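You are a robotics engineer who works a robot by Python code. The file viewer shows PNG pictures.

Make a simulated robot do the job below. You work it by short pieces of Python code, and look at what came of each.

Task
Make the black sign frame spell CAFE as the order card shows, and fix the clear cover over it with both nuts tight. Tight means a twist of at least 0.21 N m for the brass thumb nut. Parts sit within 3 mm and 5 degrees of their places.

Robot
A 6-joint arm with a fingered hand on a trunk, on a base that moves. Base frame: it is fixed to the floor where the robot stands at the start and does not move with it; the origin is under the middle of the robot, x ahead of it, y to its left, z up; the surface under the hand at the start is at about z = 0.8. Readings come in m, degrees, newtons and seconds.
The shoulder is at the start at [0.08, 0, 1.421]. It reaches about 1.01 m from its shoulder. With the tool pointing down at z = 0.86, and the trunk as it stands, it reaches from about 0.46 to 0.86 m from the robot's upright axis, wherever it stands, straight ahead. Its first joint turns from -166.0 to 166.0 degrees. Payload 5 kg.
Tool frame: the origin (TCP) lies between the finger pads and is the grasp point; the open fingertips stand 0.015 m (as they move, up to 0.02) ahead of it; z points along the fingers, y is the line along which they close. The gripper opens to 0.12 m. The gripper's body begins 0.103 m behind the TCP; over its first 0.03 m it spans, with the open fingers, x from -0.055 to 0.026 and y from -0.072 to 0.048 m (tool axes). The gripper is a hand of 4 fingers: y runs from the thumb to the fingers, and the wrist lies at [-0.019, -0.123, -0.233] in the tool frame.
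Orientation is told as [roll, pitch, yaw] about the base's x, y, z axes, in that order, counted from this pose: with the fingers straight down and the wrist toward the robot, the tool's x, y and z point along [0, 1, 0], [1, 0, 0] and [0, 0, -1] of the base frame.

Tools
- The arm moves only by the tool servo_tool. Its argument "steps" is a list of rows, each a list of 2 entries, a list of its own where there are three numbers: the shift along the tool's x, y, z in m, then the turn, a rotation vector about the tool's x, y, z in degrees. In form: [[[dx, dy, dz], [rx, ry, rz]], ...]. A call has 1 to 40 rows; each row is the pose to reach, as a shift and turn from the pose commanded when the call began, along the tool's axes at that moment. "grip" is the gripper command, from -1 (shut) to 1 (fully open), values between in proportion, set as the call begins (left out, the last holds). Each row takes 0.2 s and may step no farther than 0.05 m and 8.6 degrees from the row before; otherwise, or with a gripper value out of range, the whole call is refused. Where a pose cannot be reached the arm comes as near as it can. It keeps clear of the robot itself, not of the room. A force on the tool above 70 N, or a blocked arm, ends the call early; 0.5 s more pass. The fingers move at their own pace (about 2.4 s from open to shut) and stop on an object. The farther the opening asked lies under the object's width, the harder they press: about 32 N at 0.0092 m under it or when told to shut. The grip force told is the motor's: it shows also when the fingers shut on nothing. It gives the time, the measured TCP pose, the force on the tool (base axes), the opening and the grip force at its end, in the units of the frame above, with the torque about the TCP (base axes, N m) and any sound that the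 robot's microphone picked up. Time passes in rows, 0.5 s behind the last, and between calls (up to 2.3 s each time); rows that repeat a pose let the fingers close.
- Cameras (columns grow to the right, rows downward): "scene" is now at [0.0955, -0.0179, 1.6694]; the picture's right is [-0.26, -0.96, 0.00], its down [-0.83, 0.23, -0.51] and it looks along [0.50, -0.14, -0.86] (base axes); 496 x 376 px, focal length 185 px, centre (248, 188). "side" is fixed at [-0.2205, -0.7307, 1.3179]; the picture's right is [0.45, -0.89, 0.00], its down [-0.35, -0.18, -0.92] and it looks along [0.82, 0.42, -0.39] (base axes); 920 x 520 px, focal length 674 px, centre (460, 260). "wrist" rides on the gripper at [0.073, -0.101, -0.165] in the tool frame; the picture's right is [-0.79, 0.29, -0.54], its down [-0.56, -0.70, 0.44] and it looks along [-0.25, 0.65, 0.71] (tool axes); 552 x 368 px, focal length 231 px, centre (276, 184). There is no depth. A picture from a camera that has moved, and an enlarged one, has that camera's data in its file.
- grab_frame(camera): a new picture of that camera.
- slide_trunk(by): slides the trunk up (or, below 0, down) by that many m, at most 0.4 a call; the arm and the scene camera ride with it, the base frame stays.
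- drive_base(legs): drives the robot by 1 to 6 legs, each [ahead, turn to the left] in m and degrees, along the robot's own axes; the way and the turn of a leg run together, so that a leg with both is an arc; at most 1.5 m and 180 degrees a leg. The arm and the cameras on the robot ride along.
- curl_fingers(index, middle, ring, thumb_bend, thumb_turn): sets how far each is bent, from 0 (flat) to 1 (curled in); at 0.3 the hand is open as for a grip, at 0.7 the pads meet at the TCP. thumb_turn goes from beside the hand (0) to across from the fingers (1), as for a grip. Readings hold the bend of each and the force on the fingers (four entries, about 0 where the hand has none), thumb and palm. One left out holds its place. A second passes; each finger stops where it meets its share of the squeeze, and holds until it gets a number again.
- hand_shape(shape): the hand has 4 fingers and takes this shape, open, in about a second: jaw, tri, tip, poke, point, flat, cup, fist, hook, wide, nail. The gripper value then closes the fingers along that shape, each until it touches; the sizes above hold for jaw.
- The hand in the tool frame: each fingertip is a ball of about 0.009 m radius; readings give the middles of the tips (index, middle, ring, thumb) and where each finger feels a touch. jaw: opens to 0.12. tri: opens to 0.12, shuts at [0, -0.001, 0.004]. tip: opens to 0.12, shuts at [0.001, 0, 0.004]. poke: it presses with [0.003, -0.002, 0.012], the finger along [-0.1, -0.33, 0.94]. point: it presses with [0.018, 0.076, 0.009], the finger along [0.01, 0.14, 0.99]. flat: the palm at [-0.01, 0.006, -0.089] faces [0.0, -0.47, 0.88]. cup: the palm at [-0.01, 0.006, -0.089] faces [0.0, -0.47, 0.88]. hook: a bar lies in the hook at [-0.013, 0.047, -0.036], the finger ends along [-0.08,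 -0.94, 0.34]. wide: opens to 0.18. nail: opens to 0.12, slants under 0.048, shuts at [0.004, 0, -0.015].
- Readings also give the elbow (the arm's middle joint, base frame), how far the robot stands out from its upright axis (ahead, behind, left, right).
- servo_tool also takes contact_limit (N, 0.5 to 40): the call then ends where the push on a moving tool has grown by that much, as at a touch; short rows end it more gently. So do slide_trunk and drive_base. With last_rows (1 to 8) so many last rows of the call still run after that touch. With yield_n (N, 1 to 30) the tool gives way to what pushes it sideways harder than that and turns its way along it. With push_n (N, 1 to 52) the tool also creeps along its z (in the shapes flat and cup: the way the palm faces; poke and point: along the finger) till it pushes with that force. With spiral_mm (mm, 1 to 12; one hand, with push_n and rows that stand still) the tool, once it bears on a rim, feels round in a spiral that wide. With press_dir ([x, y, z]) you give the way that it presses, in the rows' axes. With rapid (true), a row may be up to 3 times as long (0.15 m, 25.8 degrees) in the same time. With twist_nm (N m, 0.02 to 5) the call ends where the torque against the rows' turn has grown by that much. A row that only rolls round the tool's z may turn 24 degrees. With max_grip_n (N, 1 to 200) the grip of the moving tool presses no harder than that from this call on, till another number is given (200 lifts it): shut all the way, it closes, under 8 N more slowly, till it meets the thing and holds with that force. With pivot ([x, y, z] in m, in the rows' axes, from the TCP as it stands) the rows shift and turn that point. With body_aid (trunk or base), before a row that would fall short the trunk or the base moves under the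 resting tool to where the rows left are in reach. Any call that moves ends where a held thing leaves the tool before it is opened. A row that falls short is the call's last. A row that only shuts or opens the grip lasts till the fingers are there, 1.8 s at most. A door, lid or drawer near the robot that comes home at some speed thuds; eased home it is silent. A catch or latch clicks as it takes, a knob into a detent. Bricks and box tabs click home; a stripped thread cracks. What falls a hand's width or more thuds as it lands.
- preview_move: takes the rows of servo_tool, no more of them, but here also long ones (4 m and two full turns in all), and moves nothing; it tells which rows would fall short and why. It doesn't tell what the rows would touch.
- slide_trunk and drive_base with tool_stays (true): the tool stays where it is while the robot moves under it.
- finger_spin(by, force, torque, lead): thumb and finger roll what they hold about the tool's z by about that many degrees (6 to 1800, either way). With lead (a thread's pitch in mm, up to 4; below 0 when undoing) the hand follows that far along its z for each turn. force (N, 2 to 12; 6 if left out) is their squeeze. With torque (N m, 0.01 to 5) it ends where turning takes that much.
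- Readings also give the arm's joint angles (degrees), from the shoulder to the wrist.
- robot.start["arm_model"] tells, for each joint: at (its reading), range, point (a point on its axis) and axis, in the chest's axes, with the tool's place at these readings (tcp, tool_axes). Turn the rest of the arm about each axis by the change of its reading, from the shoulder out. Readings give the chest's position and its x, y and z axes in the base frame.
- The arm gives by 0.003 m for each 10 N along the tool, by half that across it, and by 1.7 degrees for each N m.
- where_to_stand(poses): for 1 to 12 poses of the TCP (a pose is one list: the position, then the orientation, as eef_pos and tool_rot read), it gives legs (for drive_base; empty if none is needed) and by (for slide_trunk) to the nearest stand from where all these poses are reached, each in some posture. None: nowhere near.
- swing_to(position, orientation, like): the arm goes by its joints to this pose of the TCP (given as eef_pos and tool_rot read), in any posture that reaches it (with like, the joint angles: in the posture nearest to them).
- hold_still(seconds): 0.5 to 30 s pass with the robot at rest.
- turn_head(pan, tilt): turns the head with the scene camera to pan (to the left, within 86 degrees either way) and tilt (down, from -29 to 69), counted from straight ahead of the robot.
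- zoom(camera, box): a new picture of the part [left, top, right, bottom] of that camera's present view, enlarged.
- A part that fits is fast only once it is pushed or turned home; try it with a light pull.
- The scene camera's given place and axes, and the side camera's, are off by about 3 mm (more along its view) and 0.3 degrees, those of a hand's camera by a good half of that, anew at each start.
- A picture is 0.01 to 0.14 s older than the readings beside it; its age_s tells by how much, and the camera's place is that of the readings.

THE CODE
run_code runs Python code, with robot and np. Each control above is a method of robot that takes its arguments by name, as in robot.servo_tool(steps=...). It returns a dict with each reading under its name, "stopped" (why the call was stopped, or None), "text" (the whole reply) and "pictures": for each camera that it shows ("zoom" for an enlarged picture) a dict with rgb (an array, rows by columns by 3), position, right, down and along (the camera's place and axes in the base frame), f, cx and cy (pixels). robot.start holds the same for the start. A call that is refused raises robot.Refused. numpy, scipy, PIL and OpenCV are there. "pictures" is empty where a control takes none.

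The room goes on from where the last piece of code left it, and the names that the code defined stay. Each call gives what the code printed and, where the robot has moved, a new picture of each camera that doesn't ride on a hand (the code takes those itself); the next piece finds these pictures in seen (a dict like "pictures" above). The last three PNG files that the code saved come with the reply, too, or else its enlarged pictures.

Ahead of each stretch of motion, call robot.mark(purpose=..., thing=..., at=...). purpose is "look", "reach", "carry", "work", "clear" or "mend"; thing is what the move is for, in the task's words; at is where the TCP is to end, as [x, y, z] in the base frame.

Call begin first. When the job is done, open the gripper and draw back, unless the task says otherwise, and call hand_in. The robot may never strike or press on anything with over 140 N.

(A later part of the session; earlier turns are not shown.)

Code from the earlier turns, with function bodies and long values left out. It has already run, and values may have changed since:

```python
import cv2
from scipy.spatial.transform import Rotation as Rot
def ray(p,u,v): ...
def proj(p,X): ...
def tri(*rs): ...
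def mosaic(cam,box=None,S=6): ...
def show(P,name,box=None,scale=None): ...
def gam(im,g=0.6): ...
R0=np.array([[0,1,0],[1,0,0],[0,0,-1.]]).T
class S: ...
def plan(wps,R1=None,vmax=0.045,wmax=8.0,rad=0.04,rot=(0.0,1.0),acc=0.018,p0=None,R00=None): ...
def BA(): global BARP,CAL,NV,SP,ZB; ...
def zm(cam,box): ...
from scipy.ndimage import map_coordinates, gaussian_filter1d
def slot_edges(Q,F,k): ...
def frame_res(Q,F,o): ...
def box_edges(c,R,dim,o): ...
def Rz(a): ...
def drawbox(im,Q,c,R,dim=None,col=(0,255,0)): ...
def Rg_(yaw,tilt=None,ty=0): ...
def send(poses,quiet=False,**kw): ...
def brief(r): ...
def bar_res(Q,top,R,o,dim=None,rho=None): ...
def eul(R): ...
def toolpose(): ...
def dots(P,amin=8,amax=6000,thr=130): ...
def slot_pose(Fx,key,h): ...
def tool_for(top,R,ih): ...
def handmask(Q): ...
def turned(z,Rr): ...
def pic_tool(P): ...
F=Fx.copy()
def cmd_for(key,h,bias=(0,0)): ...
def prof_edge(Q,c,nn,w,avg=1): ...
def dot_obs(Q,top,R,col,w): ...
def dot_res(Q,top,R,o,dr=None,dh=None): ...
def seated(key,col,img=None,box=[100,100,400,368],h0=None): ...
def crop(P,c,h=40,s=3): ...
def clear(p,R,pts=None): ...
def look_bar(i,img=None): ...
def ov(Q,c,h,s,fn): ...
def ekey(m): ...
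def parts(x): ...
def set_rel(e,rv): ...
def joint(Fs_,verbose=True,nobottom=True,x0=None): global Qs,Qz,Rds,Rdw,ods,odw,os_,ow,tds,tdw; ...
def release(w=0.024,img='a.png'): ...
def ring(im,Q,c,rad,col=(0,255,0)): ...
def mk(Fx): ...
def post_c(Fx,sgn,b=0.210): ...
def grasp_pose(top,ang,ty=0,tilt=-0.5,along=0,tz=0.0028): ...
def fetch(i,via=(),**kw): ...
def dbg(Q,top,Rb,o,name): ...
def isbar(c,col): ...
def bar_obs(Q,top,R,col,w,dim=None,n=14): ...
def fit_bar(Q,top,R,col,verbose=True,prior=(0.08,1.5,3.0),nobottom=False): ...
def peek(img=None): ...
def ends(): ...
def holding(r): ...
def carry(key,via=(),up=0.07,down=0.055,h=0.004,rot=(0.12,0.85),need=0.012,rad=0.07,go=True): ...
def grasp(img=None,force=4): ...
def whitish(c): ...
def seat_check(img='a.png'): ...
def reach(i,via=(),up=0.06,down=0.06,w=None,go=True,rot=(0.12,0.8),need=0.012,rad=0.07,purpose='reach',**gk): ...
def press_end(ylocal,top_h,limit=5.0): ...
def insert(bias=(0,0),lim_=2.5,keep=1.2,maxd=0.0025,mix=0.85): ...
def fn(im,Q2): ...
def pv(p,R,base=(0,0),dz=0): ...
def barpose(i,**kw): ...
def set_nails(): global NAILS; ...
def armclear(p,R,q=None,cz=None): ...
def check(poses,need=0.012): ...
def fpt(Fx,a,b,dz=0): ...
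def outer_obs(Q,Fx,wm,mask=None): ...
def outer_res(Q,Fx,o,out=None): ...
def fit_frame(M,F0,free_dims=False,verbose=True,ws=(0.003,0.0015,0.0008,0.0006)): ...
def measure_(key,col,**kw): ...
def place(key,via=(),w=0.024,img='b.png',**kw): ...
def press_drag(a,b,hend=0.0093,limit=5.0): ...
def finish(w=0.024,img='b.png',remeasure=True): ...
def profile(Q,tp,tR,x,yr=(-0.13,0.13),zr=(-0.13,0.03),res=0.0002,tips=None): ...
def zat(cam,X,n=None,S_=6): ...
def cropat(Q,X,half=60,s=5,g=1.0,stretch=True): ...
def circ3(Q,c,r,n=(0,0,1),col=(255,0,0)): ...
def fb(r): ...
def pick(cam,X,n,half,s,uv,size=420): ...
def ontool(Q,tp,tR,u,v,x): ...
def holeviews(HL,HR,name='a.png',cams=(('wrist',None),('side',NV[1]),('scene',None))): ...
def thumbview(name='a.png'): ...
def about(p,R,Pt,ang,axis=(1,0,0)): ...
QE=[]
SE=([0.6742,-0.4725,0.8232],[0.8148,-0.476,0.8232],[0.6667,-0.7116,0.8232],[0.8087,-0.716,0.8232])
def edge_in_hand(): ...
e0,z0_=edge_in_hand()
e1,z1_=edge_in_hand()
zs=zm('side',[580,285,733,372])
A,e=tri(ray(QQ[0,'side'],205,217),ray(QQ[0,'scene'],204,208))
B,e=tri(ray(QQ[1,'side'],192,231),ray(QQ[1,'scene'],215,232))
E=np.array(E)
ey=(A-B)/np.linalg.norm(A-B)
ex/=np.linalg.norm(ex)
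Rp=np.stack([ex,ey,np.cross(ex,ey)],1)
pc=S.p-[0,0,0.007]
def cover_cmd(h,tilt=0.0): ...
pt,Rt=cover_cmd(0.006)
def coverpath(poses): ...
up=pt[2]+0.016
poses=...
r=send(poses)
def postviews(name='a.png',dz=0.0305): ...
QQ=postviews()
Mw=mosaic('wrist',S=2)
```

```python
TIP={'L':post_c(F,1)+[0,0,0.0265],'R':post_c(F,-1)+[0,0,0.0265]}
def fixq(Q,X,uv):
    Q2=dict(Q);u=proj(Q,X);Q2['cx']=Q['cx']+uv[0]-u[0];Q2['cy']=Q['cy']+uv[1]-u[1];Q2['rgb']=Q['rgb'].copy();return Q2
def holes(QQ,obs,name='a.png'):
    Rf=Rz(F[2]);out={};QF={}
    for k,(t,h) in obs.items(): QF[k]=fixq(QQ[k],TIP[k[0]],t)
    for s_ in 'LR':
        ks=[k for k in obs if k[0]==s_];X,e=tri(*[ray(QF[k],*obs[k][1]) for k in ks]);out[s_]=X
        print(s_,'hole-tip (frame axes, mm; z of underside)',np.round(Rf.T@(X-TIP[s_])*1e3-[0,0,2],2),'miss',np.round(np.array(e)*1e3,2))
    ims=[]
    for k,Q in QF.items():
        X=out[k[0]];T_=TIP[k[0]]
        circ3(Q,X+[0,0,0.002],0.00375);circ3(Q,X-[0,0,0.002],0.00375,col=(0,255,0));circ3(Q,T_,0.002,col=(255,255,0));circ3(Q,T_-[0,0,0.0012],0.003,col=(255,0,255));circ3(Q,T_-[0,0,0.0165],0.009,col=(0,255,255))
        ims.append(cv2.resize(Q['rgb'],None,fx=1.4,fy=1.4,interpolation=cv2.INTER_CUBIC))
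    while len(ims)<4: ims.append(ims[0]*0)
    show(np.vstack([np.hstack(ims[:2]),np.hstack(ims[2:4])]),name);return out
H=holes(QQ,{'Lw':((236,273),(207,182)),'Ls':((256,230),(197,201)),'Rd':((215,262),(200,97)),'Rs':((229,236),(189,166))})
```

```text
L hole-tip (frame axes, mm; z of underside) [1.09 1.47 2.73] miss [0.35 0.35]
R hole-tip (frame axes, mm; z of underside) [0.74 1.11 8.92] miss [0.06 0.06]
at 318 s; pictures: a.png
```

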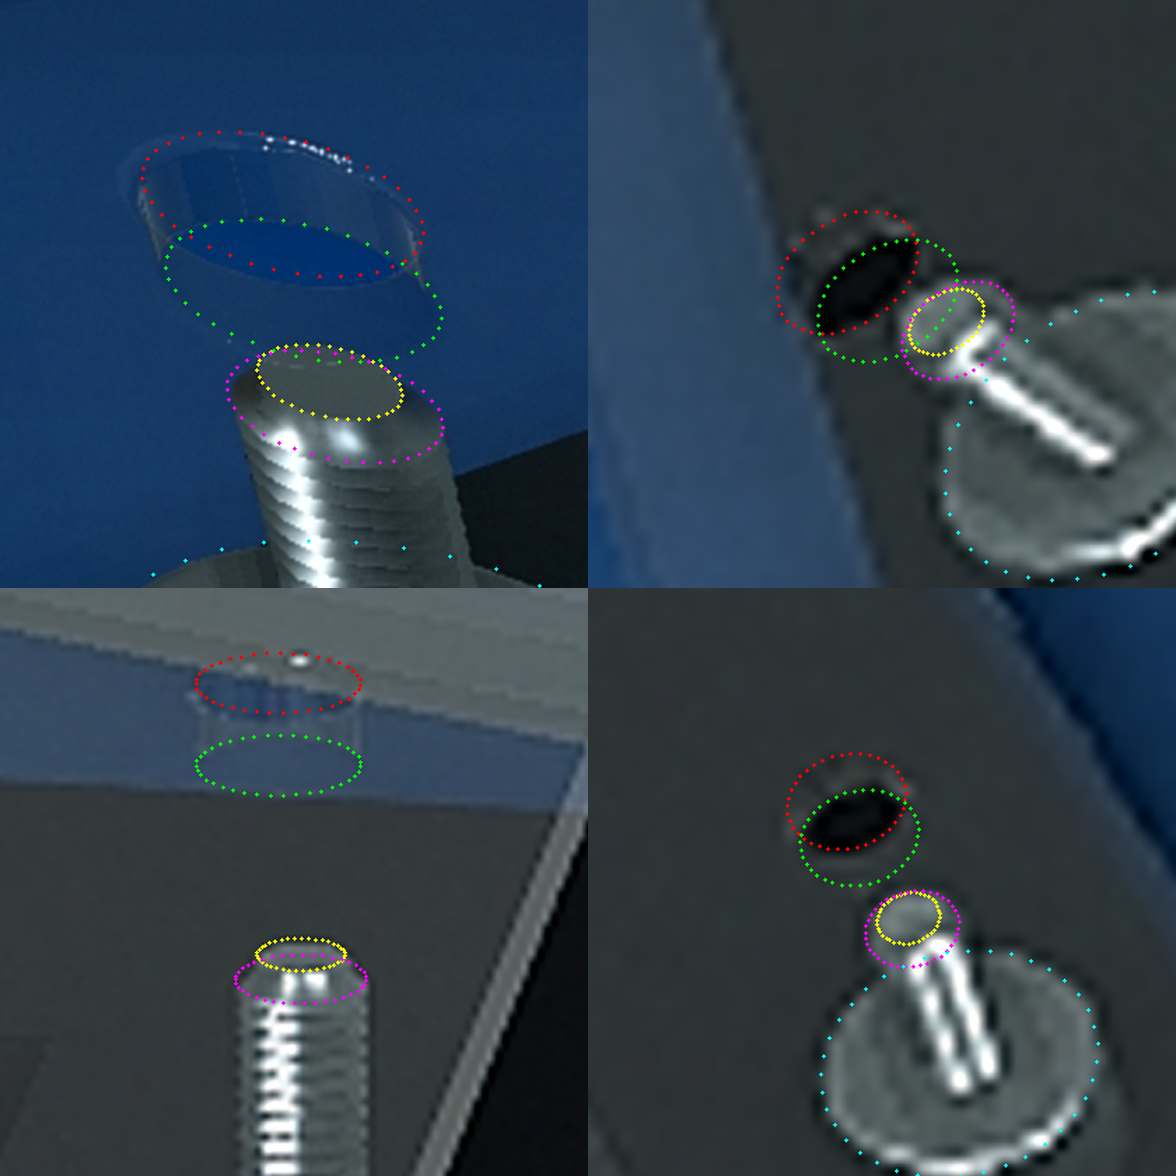

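```python
Rf=Rz(F[2]);Q=fixq(QQ['Lw'],TIP['L'],(236,273));o,d=ray(Q,205.5,182.5);o=Rf.T@(o-TIP['L']);d=Rf.T@d
L=o+d*(0.0012-o[1])/d[1];print(L*1e3,d)
def cover_fix(eL,eR,hL,hR,tilt=0.0,bias=(0,0,0)):
    """eL,eR: hole centre minus post tip in frame axes (z of the underside); gives the pose that puts them at heights hL,hR"""
    eL=np.array(eL);eR=np.array(eR);Rf=Rz(F[2]);c=np.r_[F[:2],F[3]+0.0265+0.002]+Rf@((eL+eR)/2)
    yaw=(eL[0]-eR[0])/0.42;roll=((hL-eL[2])-(hR-eR[2]))/0.42
    Rr_=Rf@Rot.from_rotvec([roll,np.radians(tilt),yaw]).as_matrix()@Rf.T
    c1=np.r_[F[:2],F[3]+0.0265+0.002+(hL+hR)/2]+Rf@np.array(bias)
    return c1+Rr_@(S.p-c),Rr_@S.R
eL=np.array([0.0009,0.0012,0.0030]);eR=np.array([0.0007,0.0011,0.0089])
p1,R1=cover_fix(eL,eR,0.0015,0.0010);print(p1-S.p,eul(R1@R0.T))
p0_,R0_=cover_fix(eL,eR,0.0028,0.0045)
r=send([(p0_,R0_),(p1,R1)]);fb(r)
QQ=postviews(dz=0.028)
```

```text
[0.5302 1.2    4.7987] [ 0.4753  0.5917 -0.6512]
[-0.0005 -0.0012 -0.0046] [ 1.73 -2.35 18.83]
t 318.9 pos [0.773, 0.0065, 0.8347] rot [1.8, -2.0, 18.8] F [0.1, -0.1, -3.1] w 0.1554 gf 32.0 ff [15.0, 8.7, 5.3, 0.0, 28.5, 0.0] err [-0.6 -0.7  1.1] cz 1.4148 [[0.0082, 0.0802, -0.0109], [-0.0142, 0.0799, -0.0073], [-0.0368, 0.0795, -0.0107], [-0.0011, -0.0698, -0.0178]] 
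{'time_s': 318.9, 'eef_pos': [0.773, 0.0065, 0.8347], 'tool_rot': [1.8, -2.0, 18.8], 'force': [0.1, -0.1, -3.1], 'mean force': None, 'torque': [0.03, 0.02, 0.02], 'gripper_width': 0.1554, 'grip_force': 32.0, 'bend': [0.22, 0.22, 0.21, 0.0, 1.0], 'finger forces': [15.0, 8.7, 5.3, 0.0, 28.5, 0.0], 'fingertips': [[0.0079, 0.0857, -0.0088], [-0.0139, 0.0861, -0.0082], [-0.0364, 0.0856, -0.0105], [0.0025, -0.0791, -0.005]], 'touch': [[0.0082, 0.0802, -0.0109], [-0.0142, 0.0799, -0.0073], [-0.0368, 0.0795, -0.0107], [-0.0011, -0.0698, -0.0178]], 'stopped': None}
at 319 s; pictures: scene, side, a.png
```

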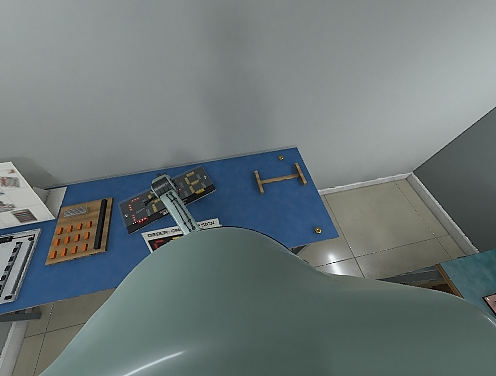

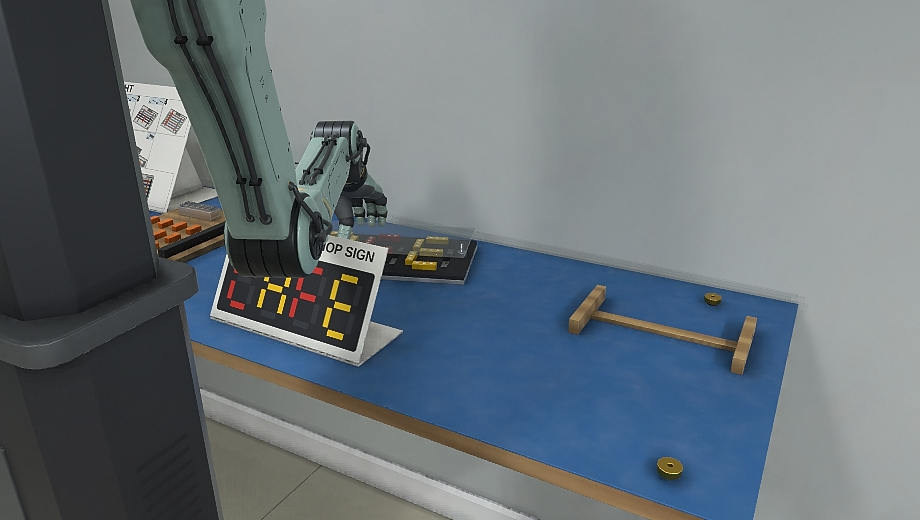

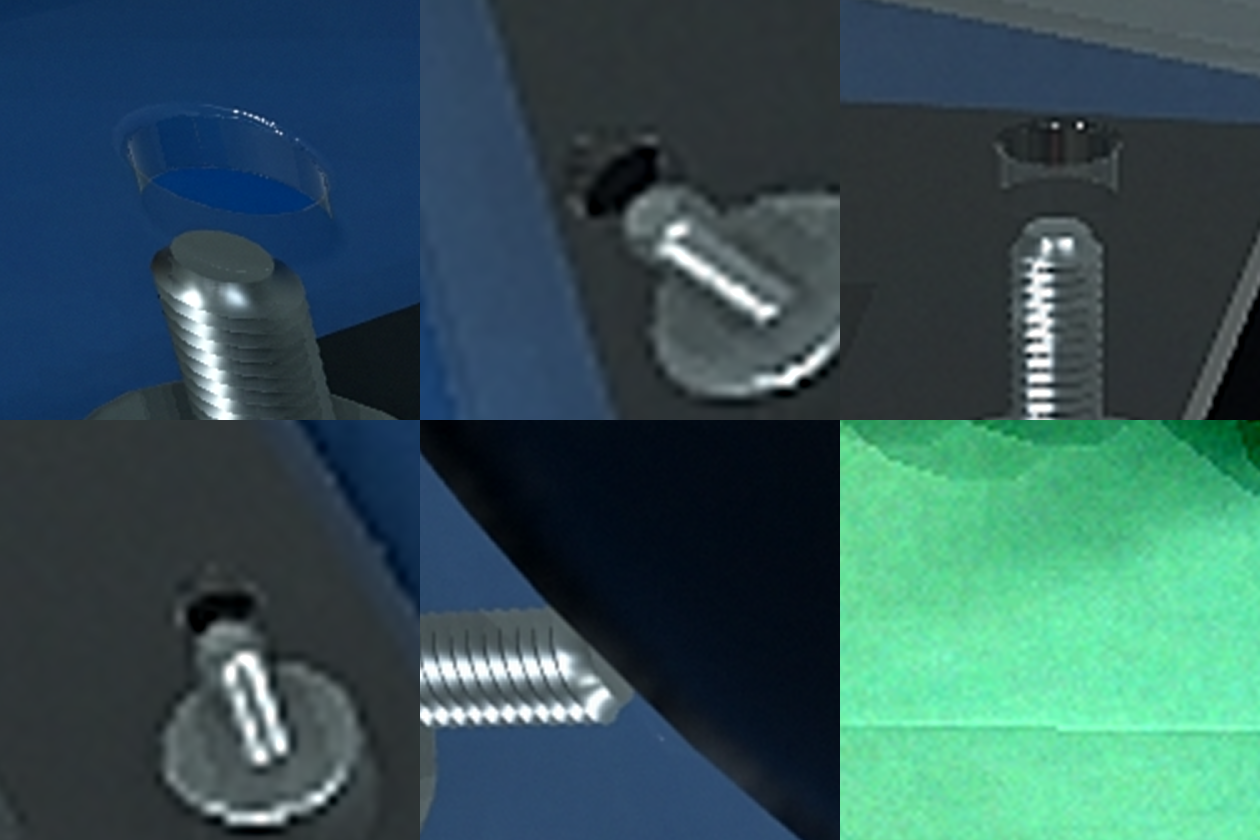

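```python
H=holes(QQ,{'Lw':((222,256),(232,190)),'Ls':((238,217),(203,181)),'Rd':((216,224),(220,166)),'Rs':((224,220),(220,191))})
Q=fixq(QQ['Lw'],TIP['L'],(222,256));o,d=ray(Q,232,190);o=Rf.T@(o-TIP['L']);d=Rf.T@d
for y_ in (-0.0005,0,0.0005): print(np.round((o+d*(y_-o[1])/d[1])*1e3-[0,0,2],2))
```

```text
L hole-tip (frame axes, mm; z of underside) [1.65 0.15 1.7 ] miss [0.21 0.21]
R hole-tip (frame axes, mm; z of underside) [-0.02 -0.4   2.06] miss [0.14 0.14]
[ 0.97 -0.5   2.26]
[1.37 0.   1.73]
[1.76 0.5  1.2 ]
at 319 s; pictures: a.png
```

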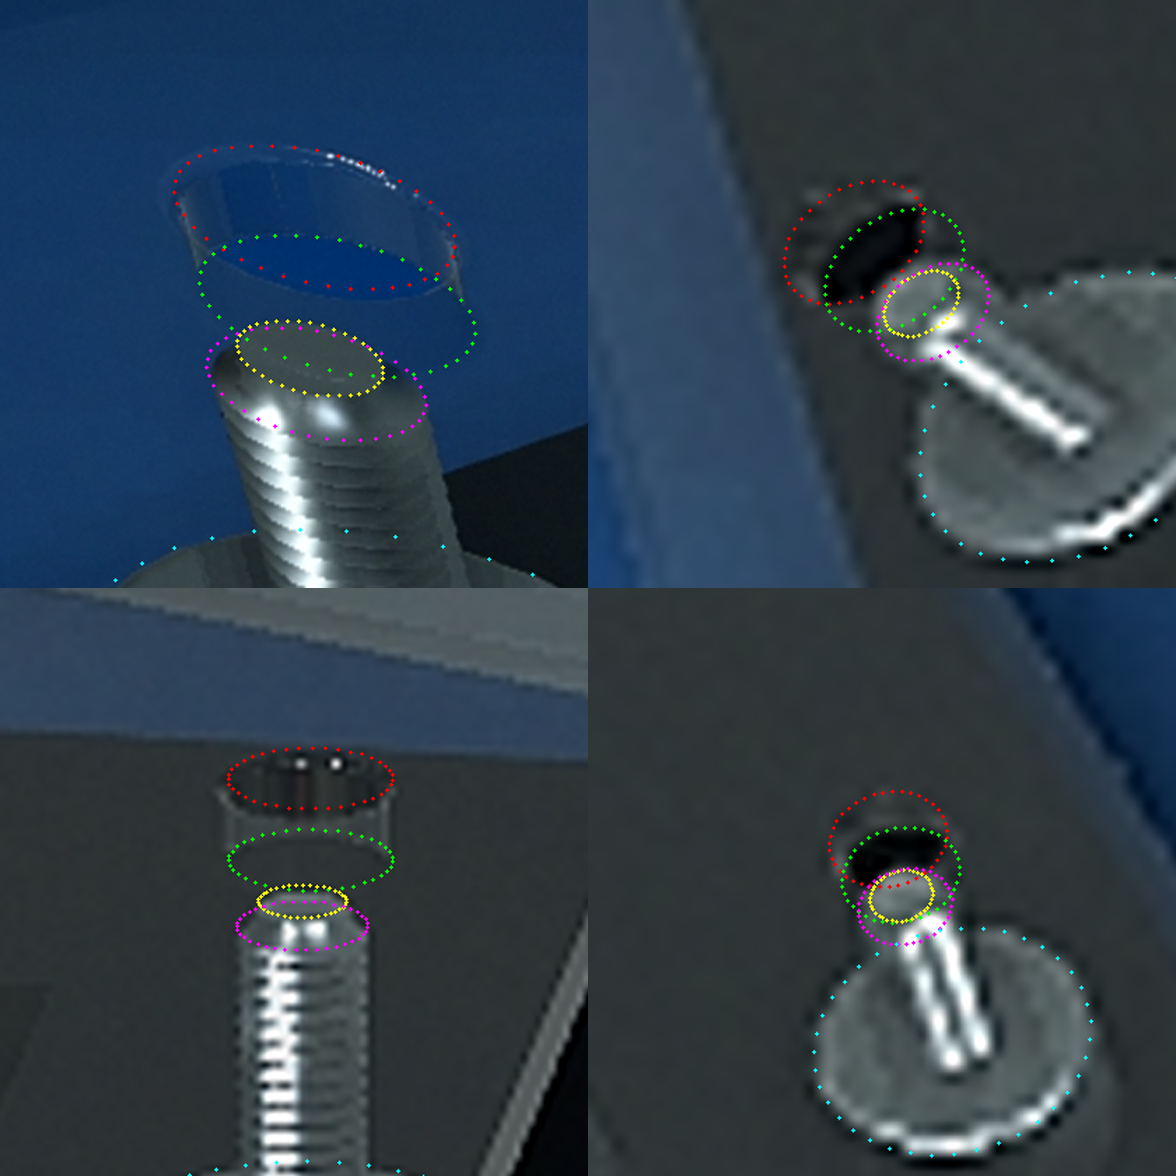

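```python
eL=np.array([0.0013,-0.0002,0.0019]);eR=np.array([0.0000,-0.0003,0.0021])
poses=[cover_fix(eL,eR,h,h) for h in (0.0012,0.0,-0.002,-0.0042)]
r=send(poses,contact_limit=3);fb(r)
QQ=postviews(dz=0.025)
```

```text
t 320.2 pos [0.772, 0.0065, 0.828] rot [2.1, -1.9, 18.9] F [1.2, 0.7, -2.8] w 0.1551 gf 31.8 ff [15.5, 8.6, 4.8, 0.0, 27.5, 0.1] err [-0.9 -0.7  0.6] cz 1.4148 [[0.008, 0.08, -0.0097], [-0.014, 0.0802, -0.0079], [-0.0361, 0.0798, -0.0126], [-0.0007, -0.0699, -0.0176]] 
{'time_s': 320.2, 'eef_pos': [0.772, 0.0065, 0.828], 'tool_rot': [2.1, -1.9, 18.9], 'force': [1.2, 0.7, -2.8], 'mean force': None, 'torque': [-0.06, -0.02, -0.23], 'gripper_width': 0.1551, 'grip_force': 31.8, 'bend': [0.23, 0.23, 0.21, 0.0, 1.0], 'finger forces': [15.5, 8.6, 4.8, 0.0, 27.5, 0.1], 'fingertips': [[0.0079, 0.0857, -0.0088], [-0.0139, 0.0861, -0.0082], [-0.0364, 0.0856, -0.0105], [0.0006, -0.0807, -0.005]], 'touch': [[0.008, 0.08, -0.0097], [-0.014, 0.0802, -0.0079], [-0.0361, 0.0798, -0.0126], [-0.0007, -0.0699, -0.0176]], 'stopped': None}
at 320 s; pictures: scene, side, a.png
```

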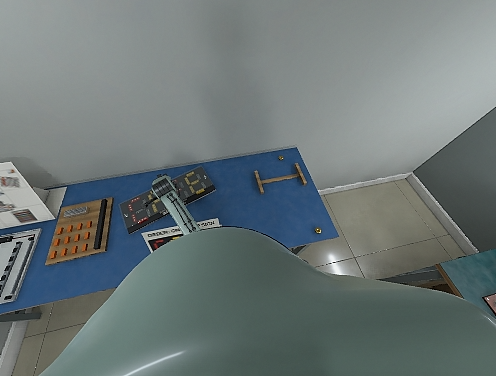

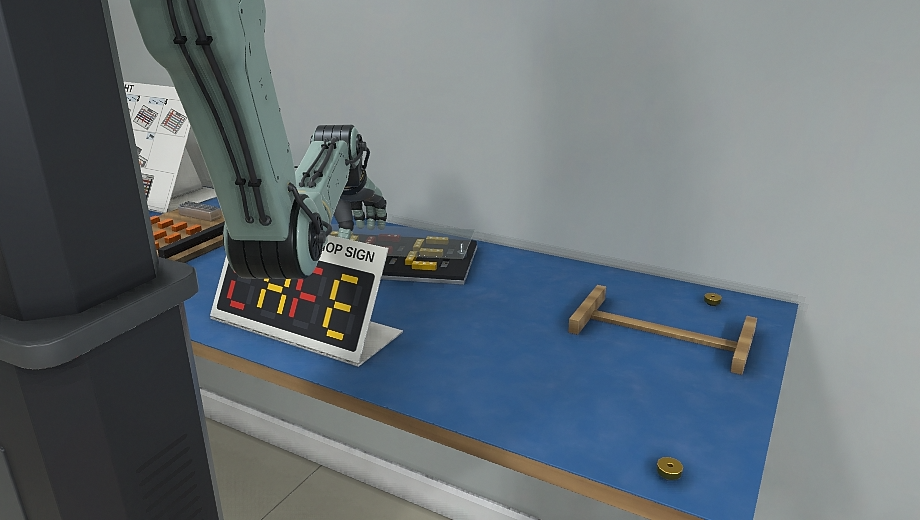

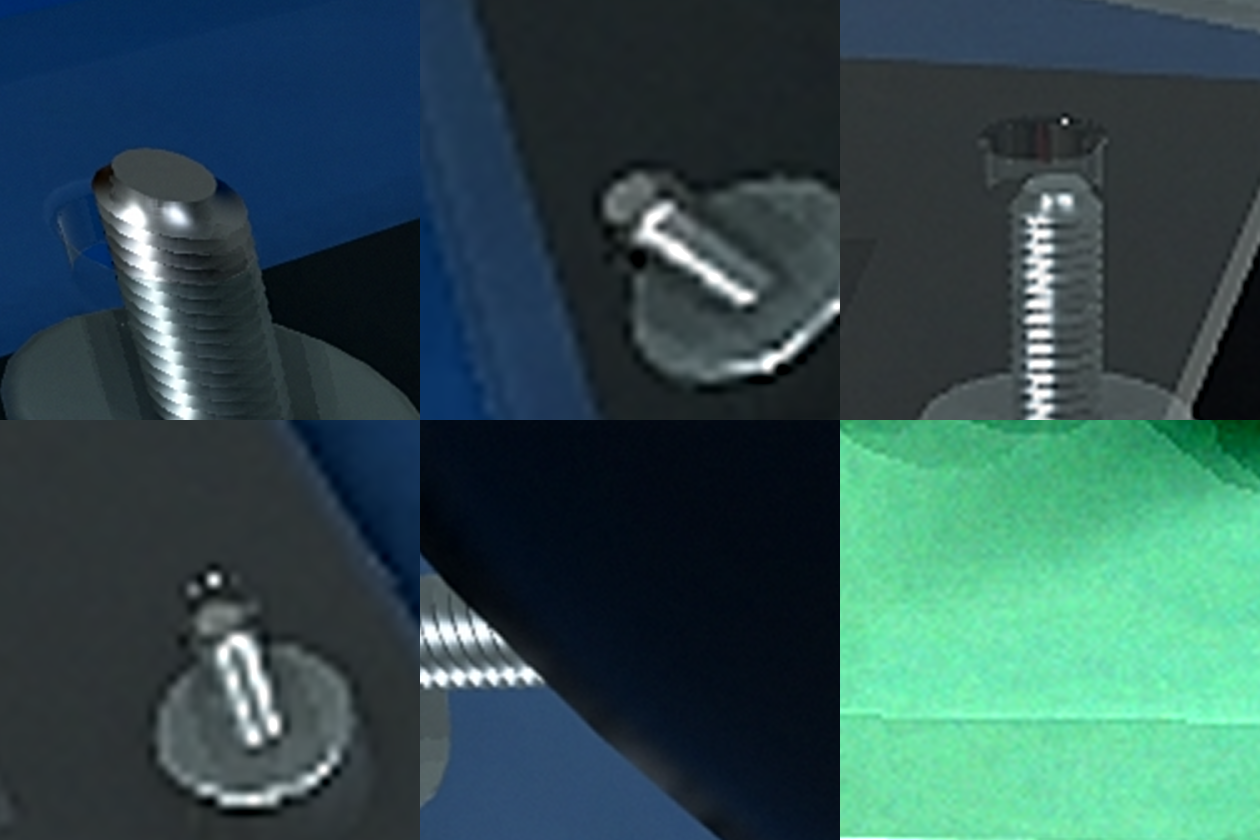

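```python
Q=fixq(QQ['Rd'],TIP['R'],(216,180));Q2=fixq(QQ['Rs'],TIP['R'],(218,197))
X,e=tri(ray(Q,204,162),ray(Q2,219,197));print(np.round(Rf.T@(X-TIP['R'])*1e3-[0,0,2],2),e)
eL=np.array([-0.0009,0.0007,-0.0065]);eR=np.array([-0.0010,0.0007,-0.0015])
poses=[cover_fix(eL,eR,-0.0065,-0.0018),cover_fix(eL,eR,-0.0065,-0.004),cover_fix(eL,eR,-0.0062,-0.0068)]
r=send(poses,contact_limit=4);fb(r)
QQ=postviews(dz=0.022)
zs=zm('side',[325,205,478,292]);show(gam(zs['rgb'],0.8),'b.png')
```

```text
[-1.56  0.35 -0.1 ] [0.00018367182303434843, 0.00018367182303416678]
t 321.1 pos [0.7729, 0.0068, 0.8257] rot [2.6, -2.2, 19.0] F [0.7, -1.1, -2.3] w 0.1551 gf 32.9 ff [14.8, 8.5, 5.7, 0.0, 28.5, 0.0] err [-1.  -0.2  0.8] cz 1.4148 [[0.0079, 0.08, -0.0109], [-0.0135, 0.0799, -0.0087], [-0.0358, 0.0794, -0.0112], [-0.0003, -0.0701, -0.0188]] 
{'time_s': 321.1, 'eef_pos': [0.7729, 0.0068, 0.8257], 'tool_rot': [2.6, -2.2, 19.0], 'force': [0.7, -1.1, -2.3], 'mean force': None, 'torque': [-0.02, 0.04, -0.03], 'gripper_width': 0.1551, 'grip_force': 32.9, 'bend': [0.23, 0.23, 0.21, 0.0, 1.0], 'finger forces': [14.8, 8.5, 5.7, 0.0, 28.5, 0.0], 'fingertips': [[0.0079, 0.0857, -0.0088], [-0.0139, 0.0861, -0.0082], [-0.0364, 0.0856, -0.0105], [0.0006, -0.0807, -0.005]], 'touch': [[0.0079, 0.08, -0.0109], [-0.0135, 0.0799, -0.0087], [-0.0358, 0.0794, -0.0112], [-0.0003, -0.0701, -0.0188]], 'stopped': None}
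at 321 s; pictures: scene, side, a.png, b.png
```

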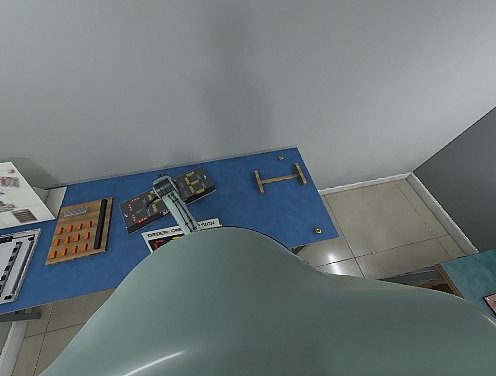

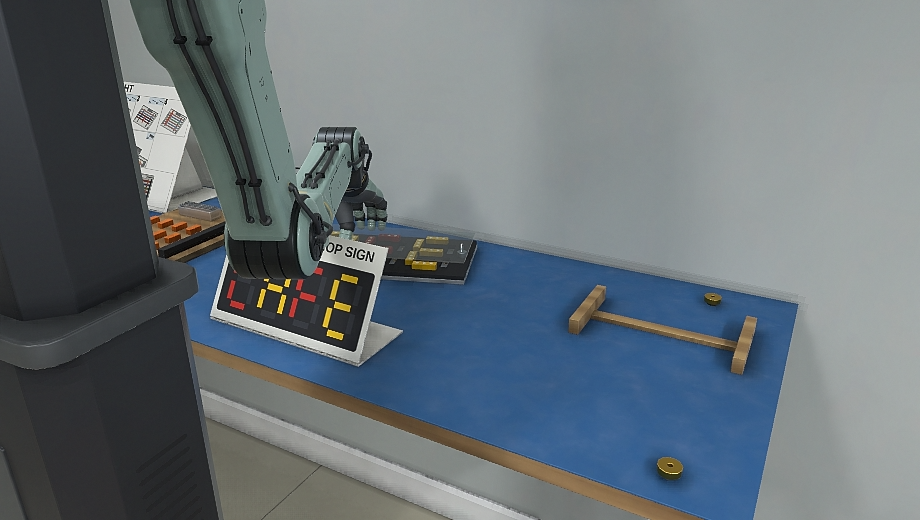

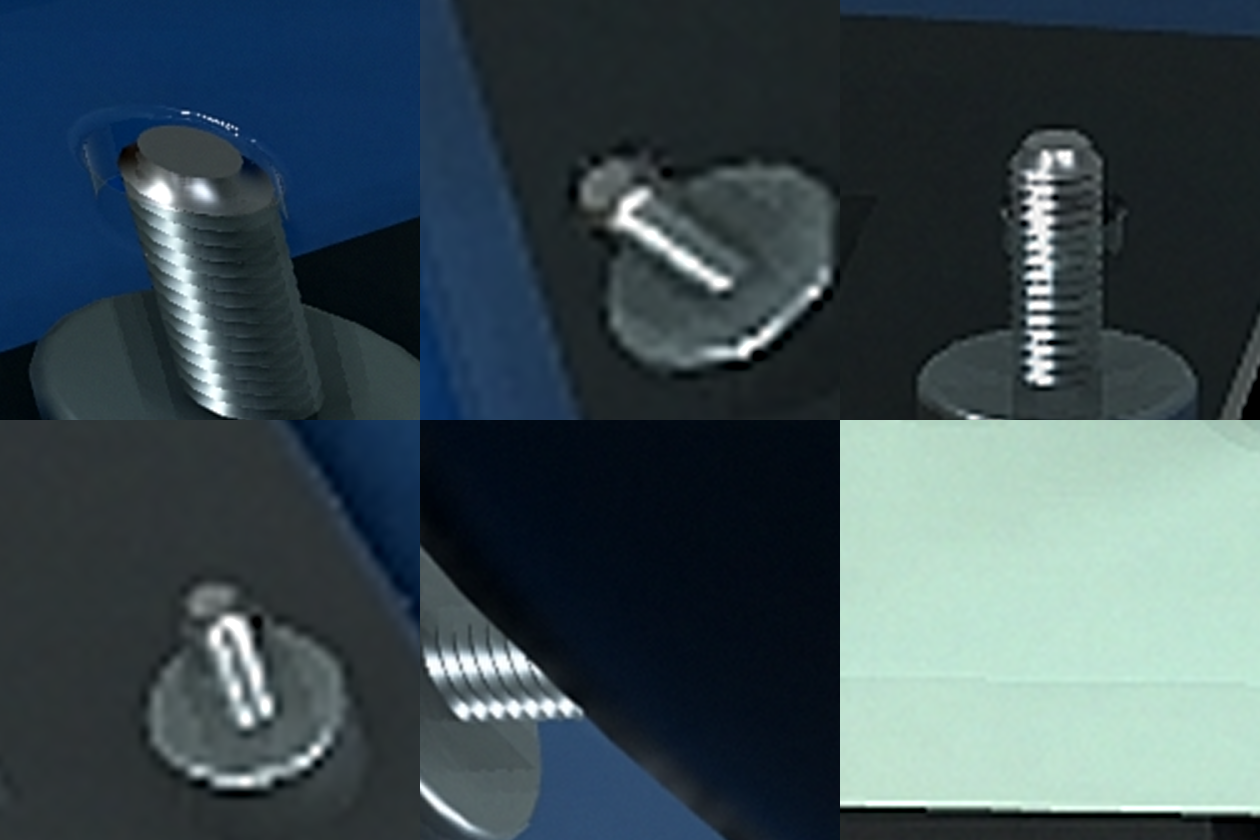

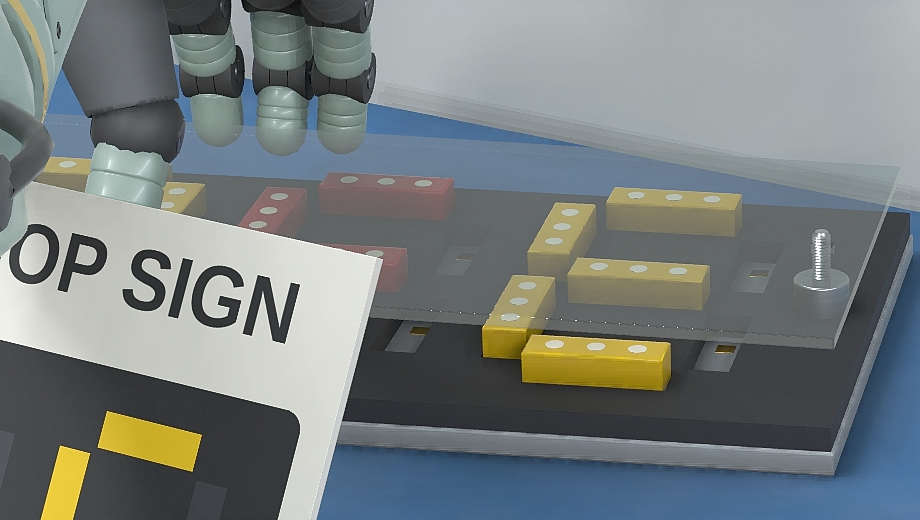

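```python
eL=np.array([-0.0003,0.0,-0.0040]);eR=np.array([0.0002,0.0,-0.0090])
poses=[cover_fix(eL,eR,-0.0040-0.0072*t_,-0.0090-0.0026*t_,tilt=3.0*t_) for t_ in (0.3,0.65,1)]
assert check(poses)
r=send(poses,contact_limit=5);fb(r)
QQ=postviews(dz=0.018)
zs=zm('side',[325,205,478,292]);show(gam(zs['rgb'],0.8),'b.png')
```

```text
rows 3 ik 0.0000 forearm-card 0.079 hand-card 0.087 cam j6min -62 j4min 81 dq 1 every row is in reach
t 322.1 pos [0.7725, 0.006, 0.8213] rot [2.3, 0.7, 18.9] F [0.1, 0.7, -2.9] w 0.1557 gf 31.8 ff [14.5, 8.5, 5.8, 0.0, 27.5, 0.0] err [-1.  -0.7  1. ] cz 1.4148 [[0.0078, 0.0797, -0.0102], [-0.0144, 0.0797, -0.0083], [-0.0367, 0.0785, -0.0107], [-0.001, -0.0697, -0.0168]] 
{'time_s': 322.1, 'eef_pos': [0.7725, 0.006, 0.8213], 'tool_rot': [2.3, 0.7, 18.9], 'force': [0.1, 0.7, -2.9], 'mean force': None, 'torque': [0.02, 0.0, -0.03], 'gripper_width': 0.1557, 'grip_force': 31.8, 'bend': [0.23, 0.23, 0.21, 0.0, 1.0], 'finger forces': [14.5, 8.5, 5.8, 0.0, 27.5, 0.0], 'fingertips': [[0.0079, 0.0857, -0.0088], [-0.0139, 0.0861, -0.0082], [-0.0364, 0.0856, -0.0105], [0.0006, -0.0807, -0.005]], 'touch': [[0.0078, 0.0797, -0.0102], [-0.0144, 0.0797, -0.0083], [-0.0367, 0.0785, -0.0107], [-0.001, -0.0697, -0.0168]], 'stopped': None}
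at 322 s; pictures: scene, side, a.png, b.png
```

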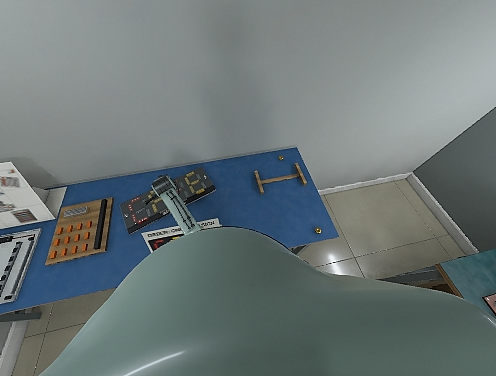

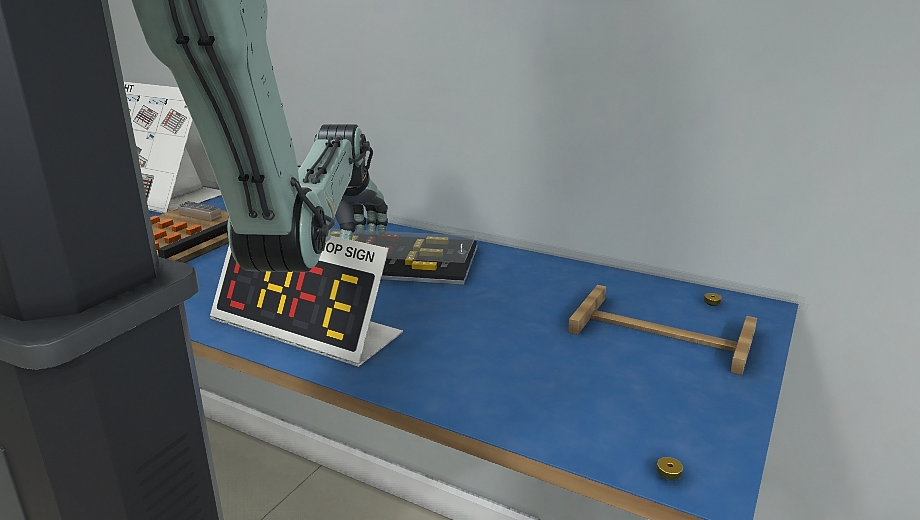

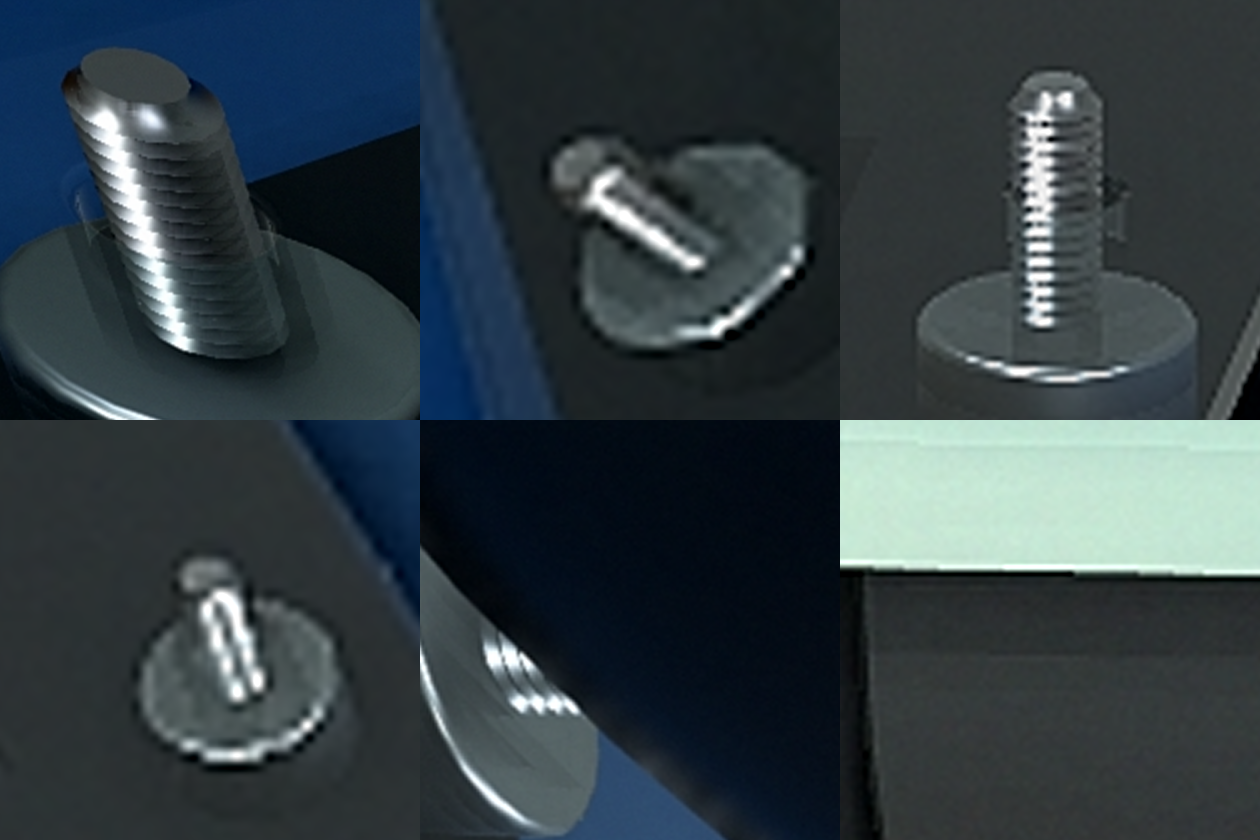

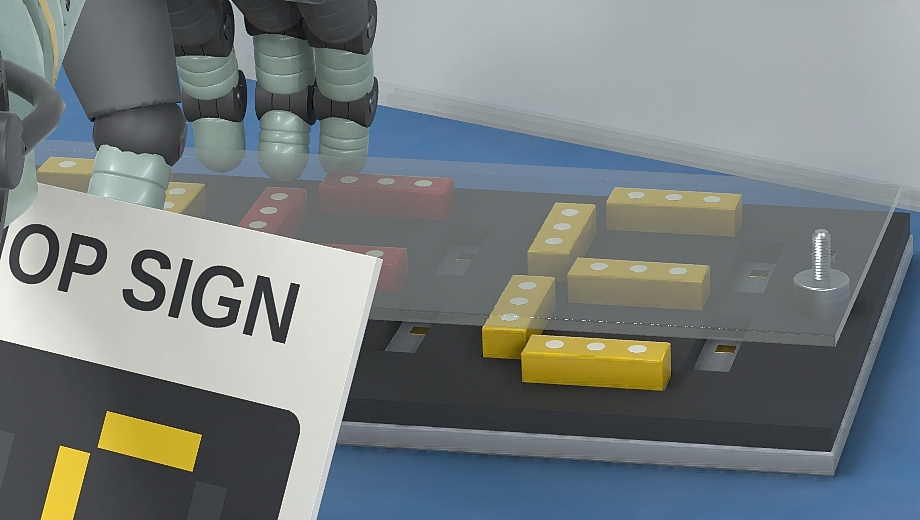

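```python
robot.mark(purpose='clear',thing='clear cover',at=list(map(float,S.p)))
r=send([(S.p,S.R)],grip=1);fb(r);print([l for l in r['text'].split('\n') if 'sound' in l or 'hear' in l])
QQ=postviews(dz=0.016)
zs=zm('side',[325,205,478,292]);show(gam(zs['rgb'],0.8),'b.png')
Mw=mosaic('wrist',S=2);show(gam(Mw['rgb'],0.8),'c.png')
```

```text
t 323.7 pos [0.7727, 0.0065, 0.8221] rot [2.3, 0.7, 19.0] F [-0.1, 0.0, -0.94] w 0.1794 gf 0.0 ff [0.0, 0.0, 0.0, 0.0, 0.0, 0.1] err [-0.8 -0.2  1.8] cz 1.4148  
{'time_s': 323.7, 'eef_pos': [0.7727, 0.0065, 0.8221], 'tool_rot': [2.3, 0.7, 19.0], 'force': [-0.4, 1.1, -0.4], 'mean force': [-0.1, 0.0, -0.94], 'torque': [0.03, 0.0, 0.0], 'gripper_width': 0.1794, 'grip_force': 0.0, 'bend': [0.14, 0.16, 0.12, 0.0, 1.0], 'finger forces': [0.0, 0.0, 0.0, 0.0, 0.0, 0.1], 'fingertips': [[0.0078, 0.0977, -0.0197], [-0.0142, 0.099, -0.0194], [-0.0362, 0.0998, -0.0221], [-0.0003, -0.0997, -0.0194]], 'touch': None, 'stopped': None}
[]
at 324 s; pictures: scene, side, a.png, b.png, c.png
```

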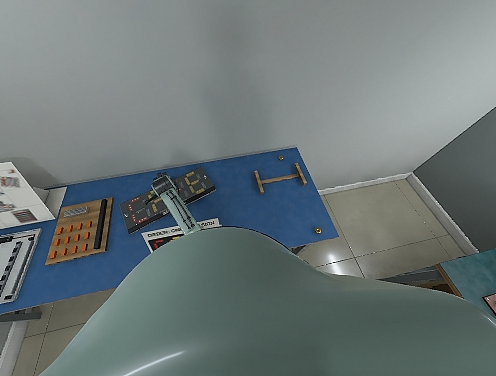

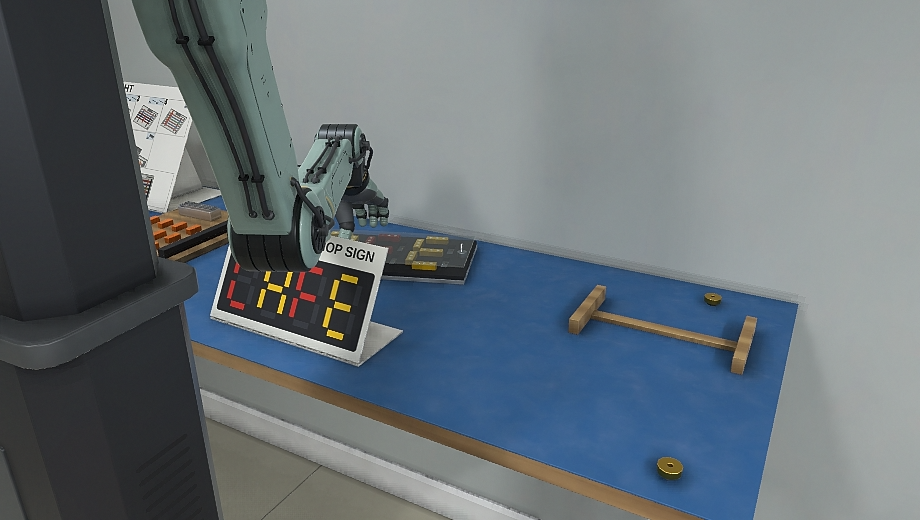

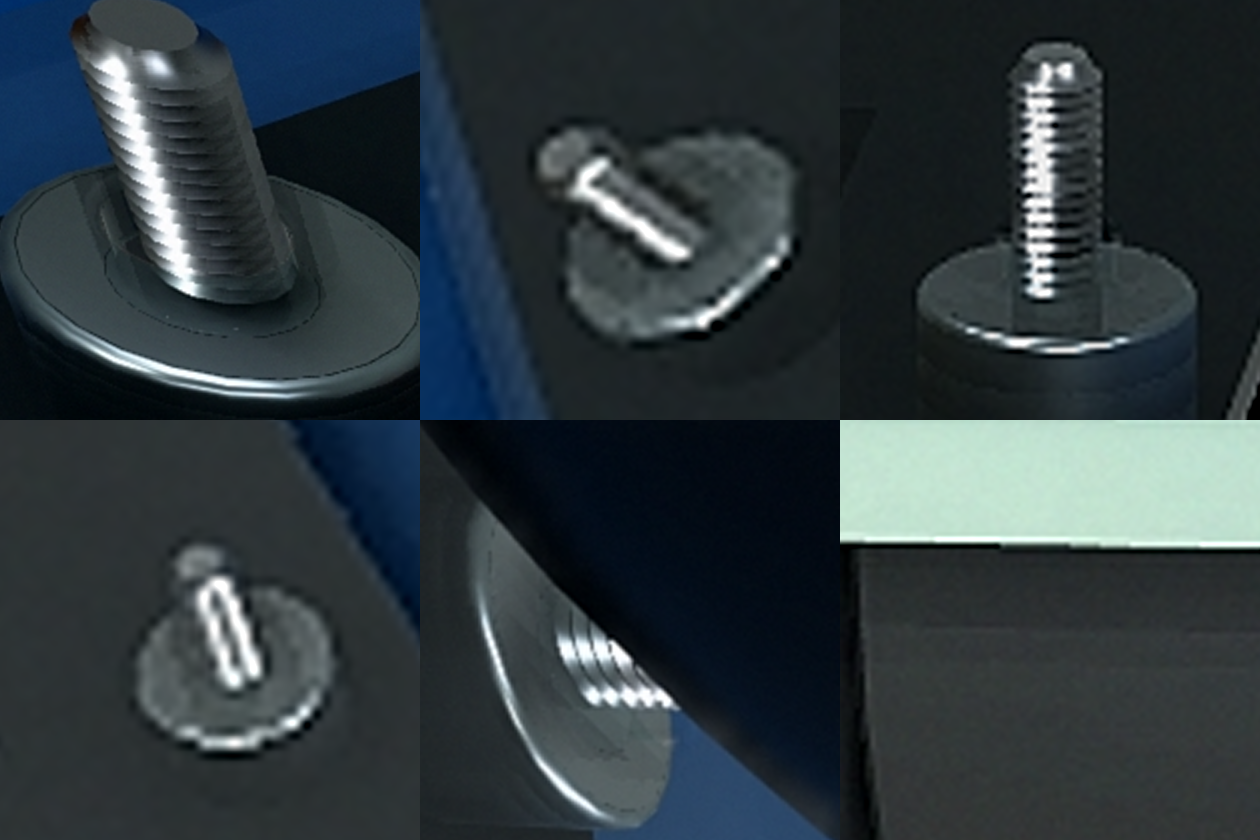

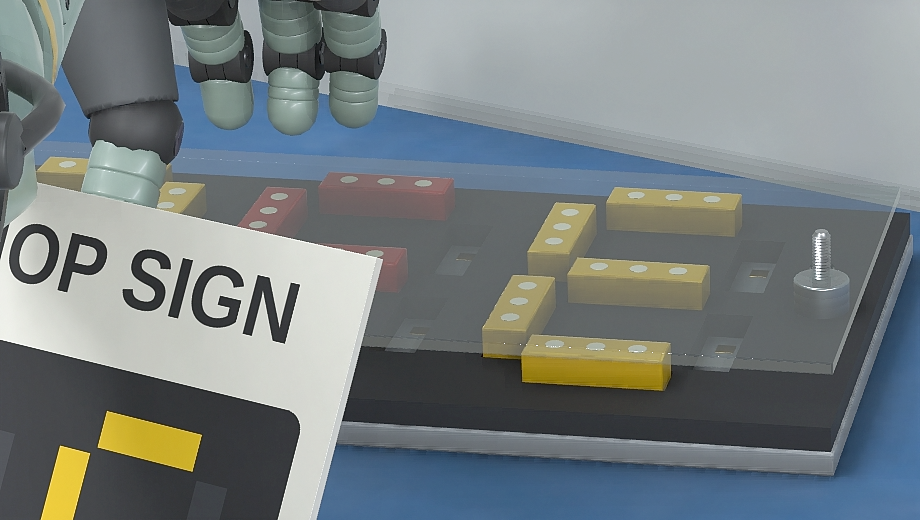

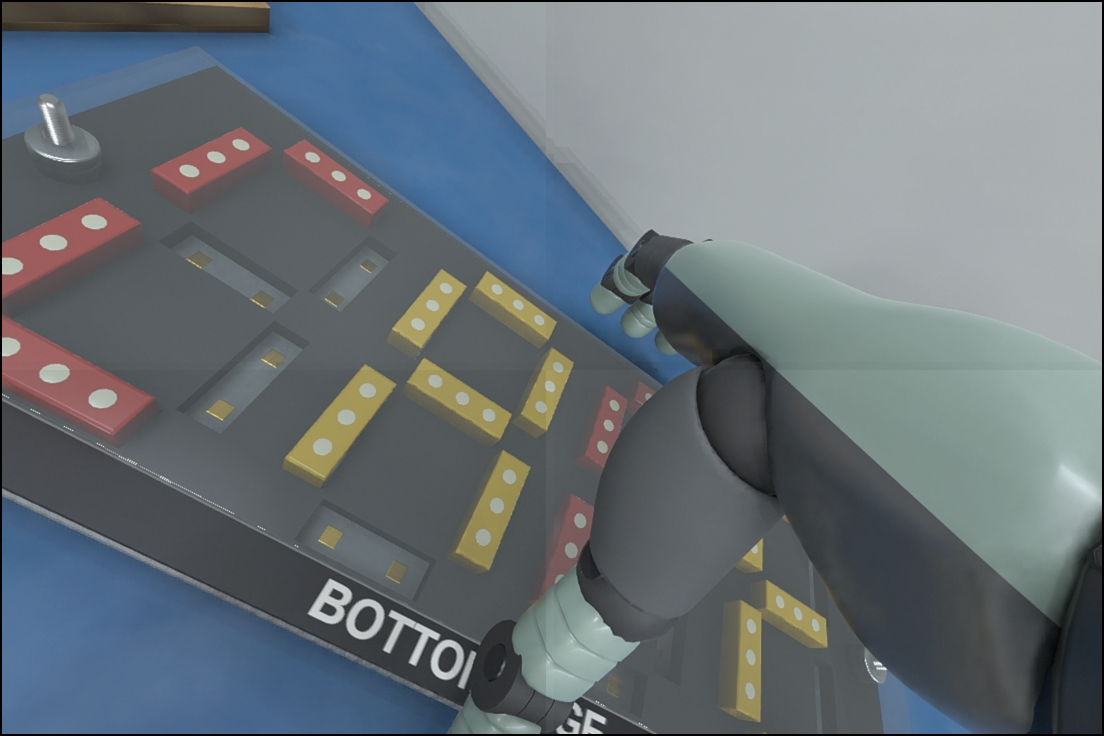

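```python
NUT={'F':np.array([0.8801,-0.6505,0.812]),'N':np.array([0.4169,-0.6682,0.8119])}
ims=[]
for k,X in NUT.items():
    for cam,n,half,s in (('side',NV[1],(70 if k=='F' else 105),(3 if k=='F' else 2)),('scene',None,30,7)):
        Q=cropat(zat(cam,X,n),X-[0,0,0.005],half=half,s=s)
        circ3(Q,X,0.014);circ3(Q,X,0.003);circ3(Q,X-[0,0,0.009],0.014,col=(0,255,0));circ3(Q,X-[0,0,0.014],0.007,col=(255,0,255));ims.append(cv2.resize(Q['rgb'],None,fx=1.4,fy=1.4,interpolation=cv2.INTER_CUBIC))
show(np.vstack([np.hstack(ims[:2]),np.hstack(ims[2:])]),'a.png')
print(S.r["joints allow a turn about the tool's z of"],S.p,eul(S.R@R0.T))
```

```text
[100.0, -90.0] [0.7735 0.0067 0.8203] [ 1.95  0.65 18.93]
at 324 s; pictures: a.png
```

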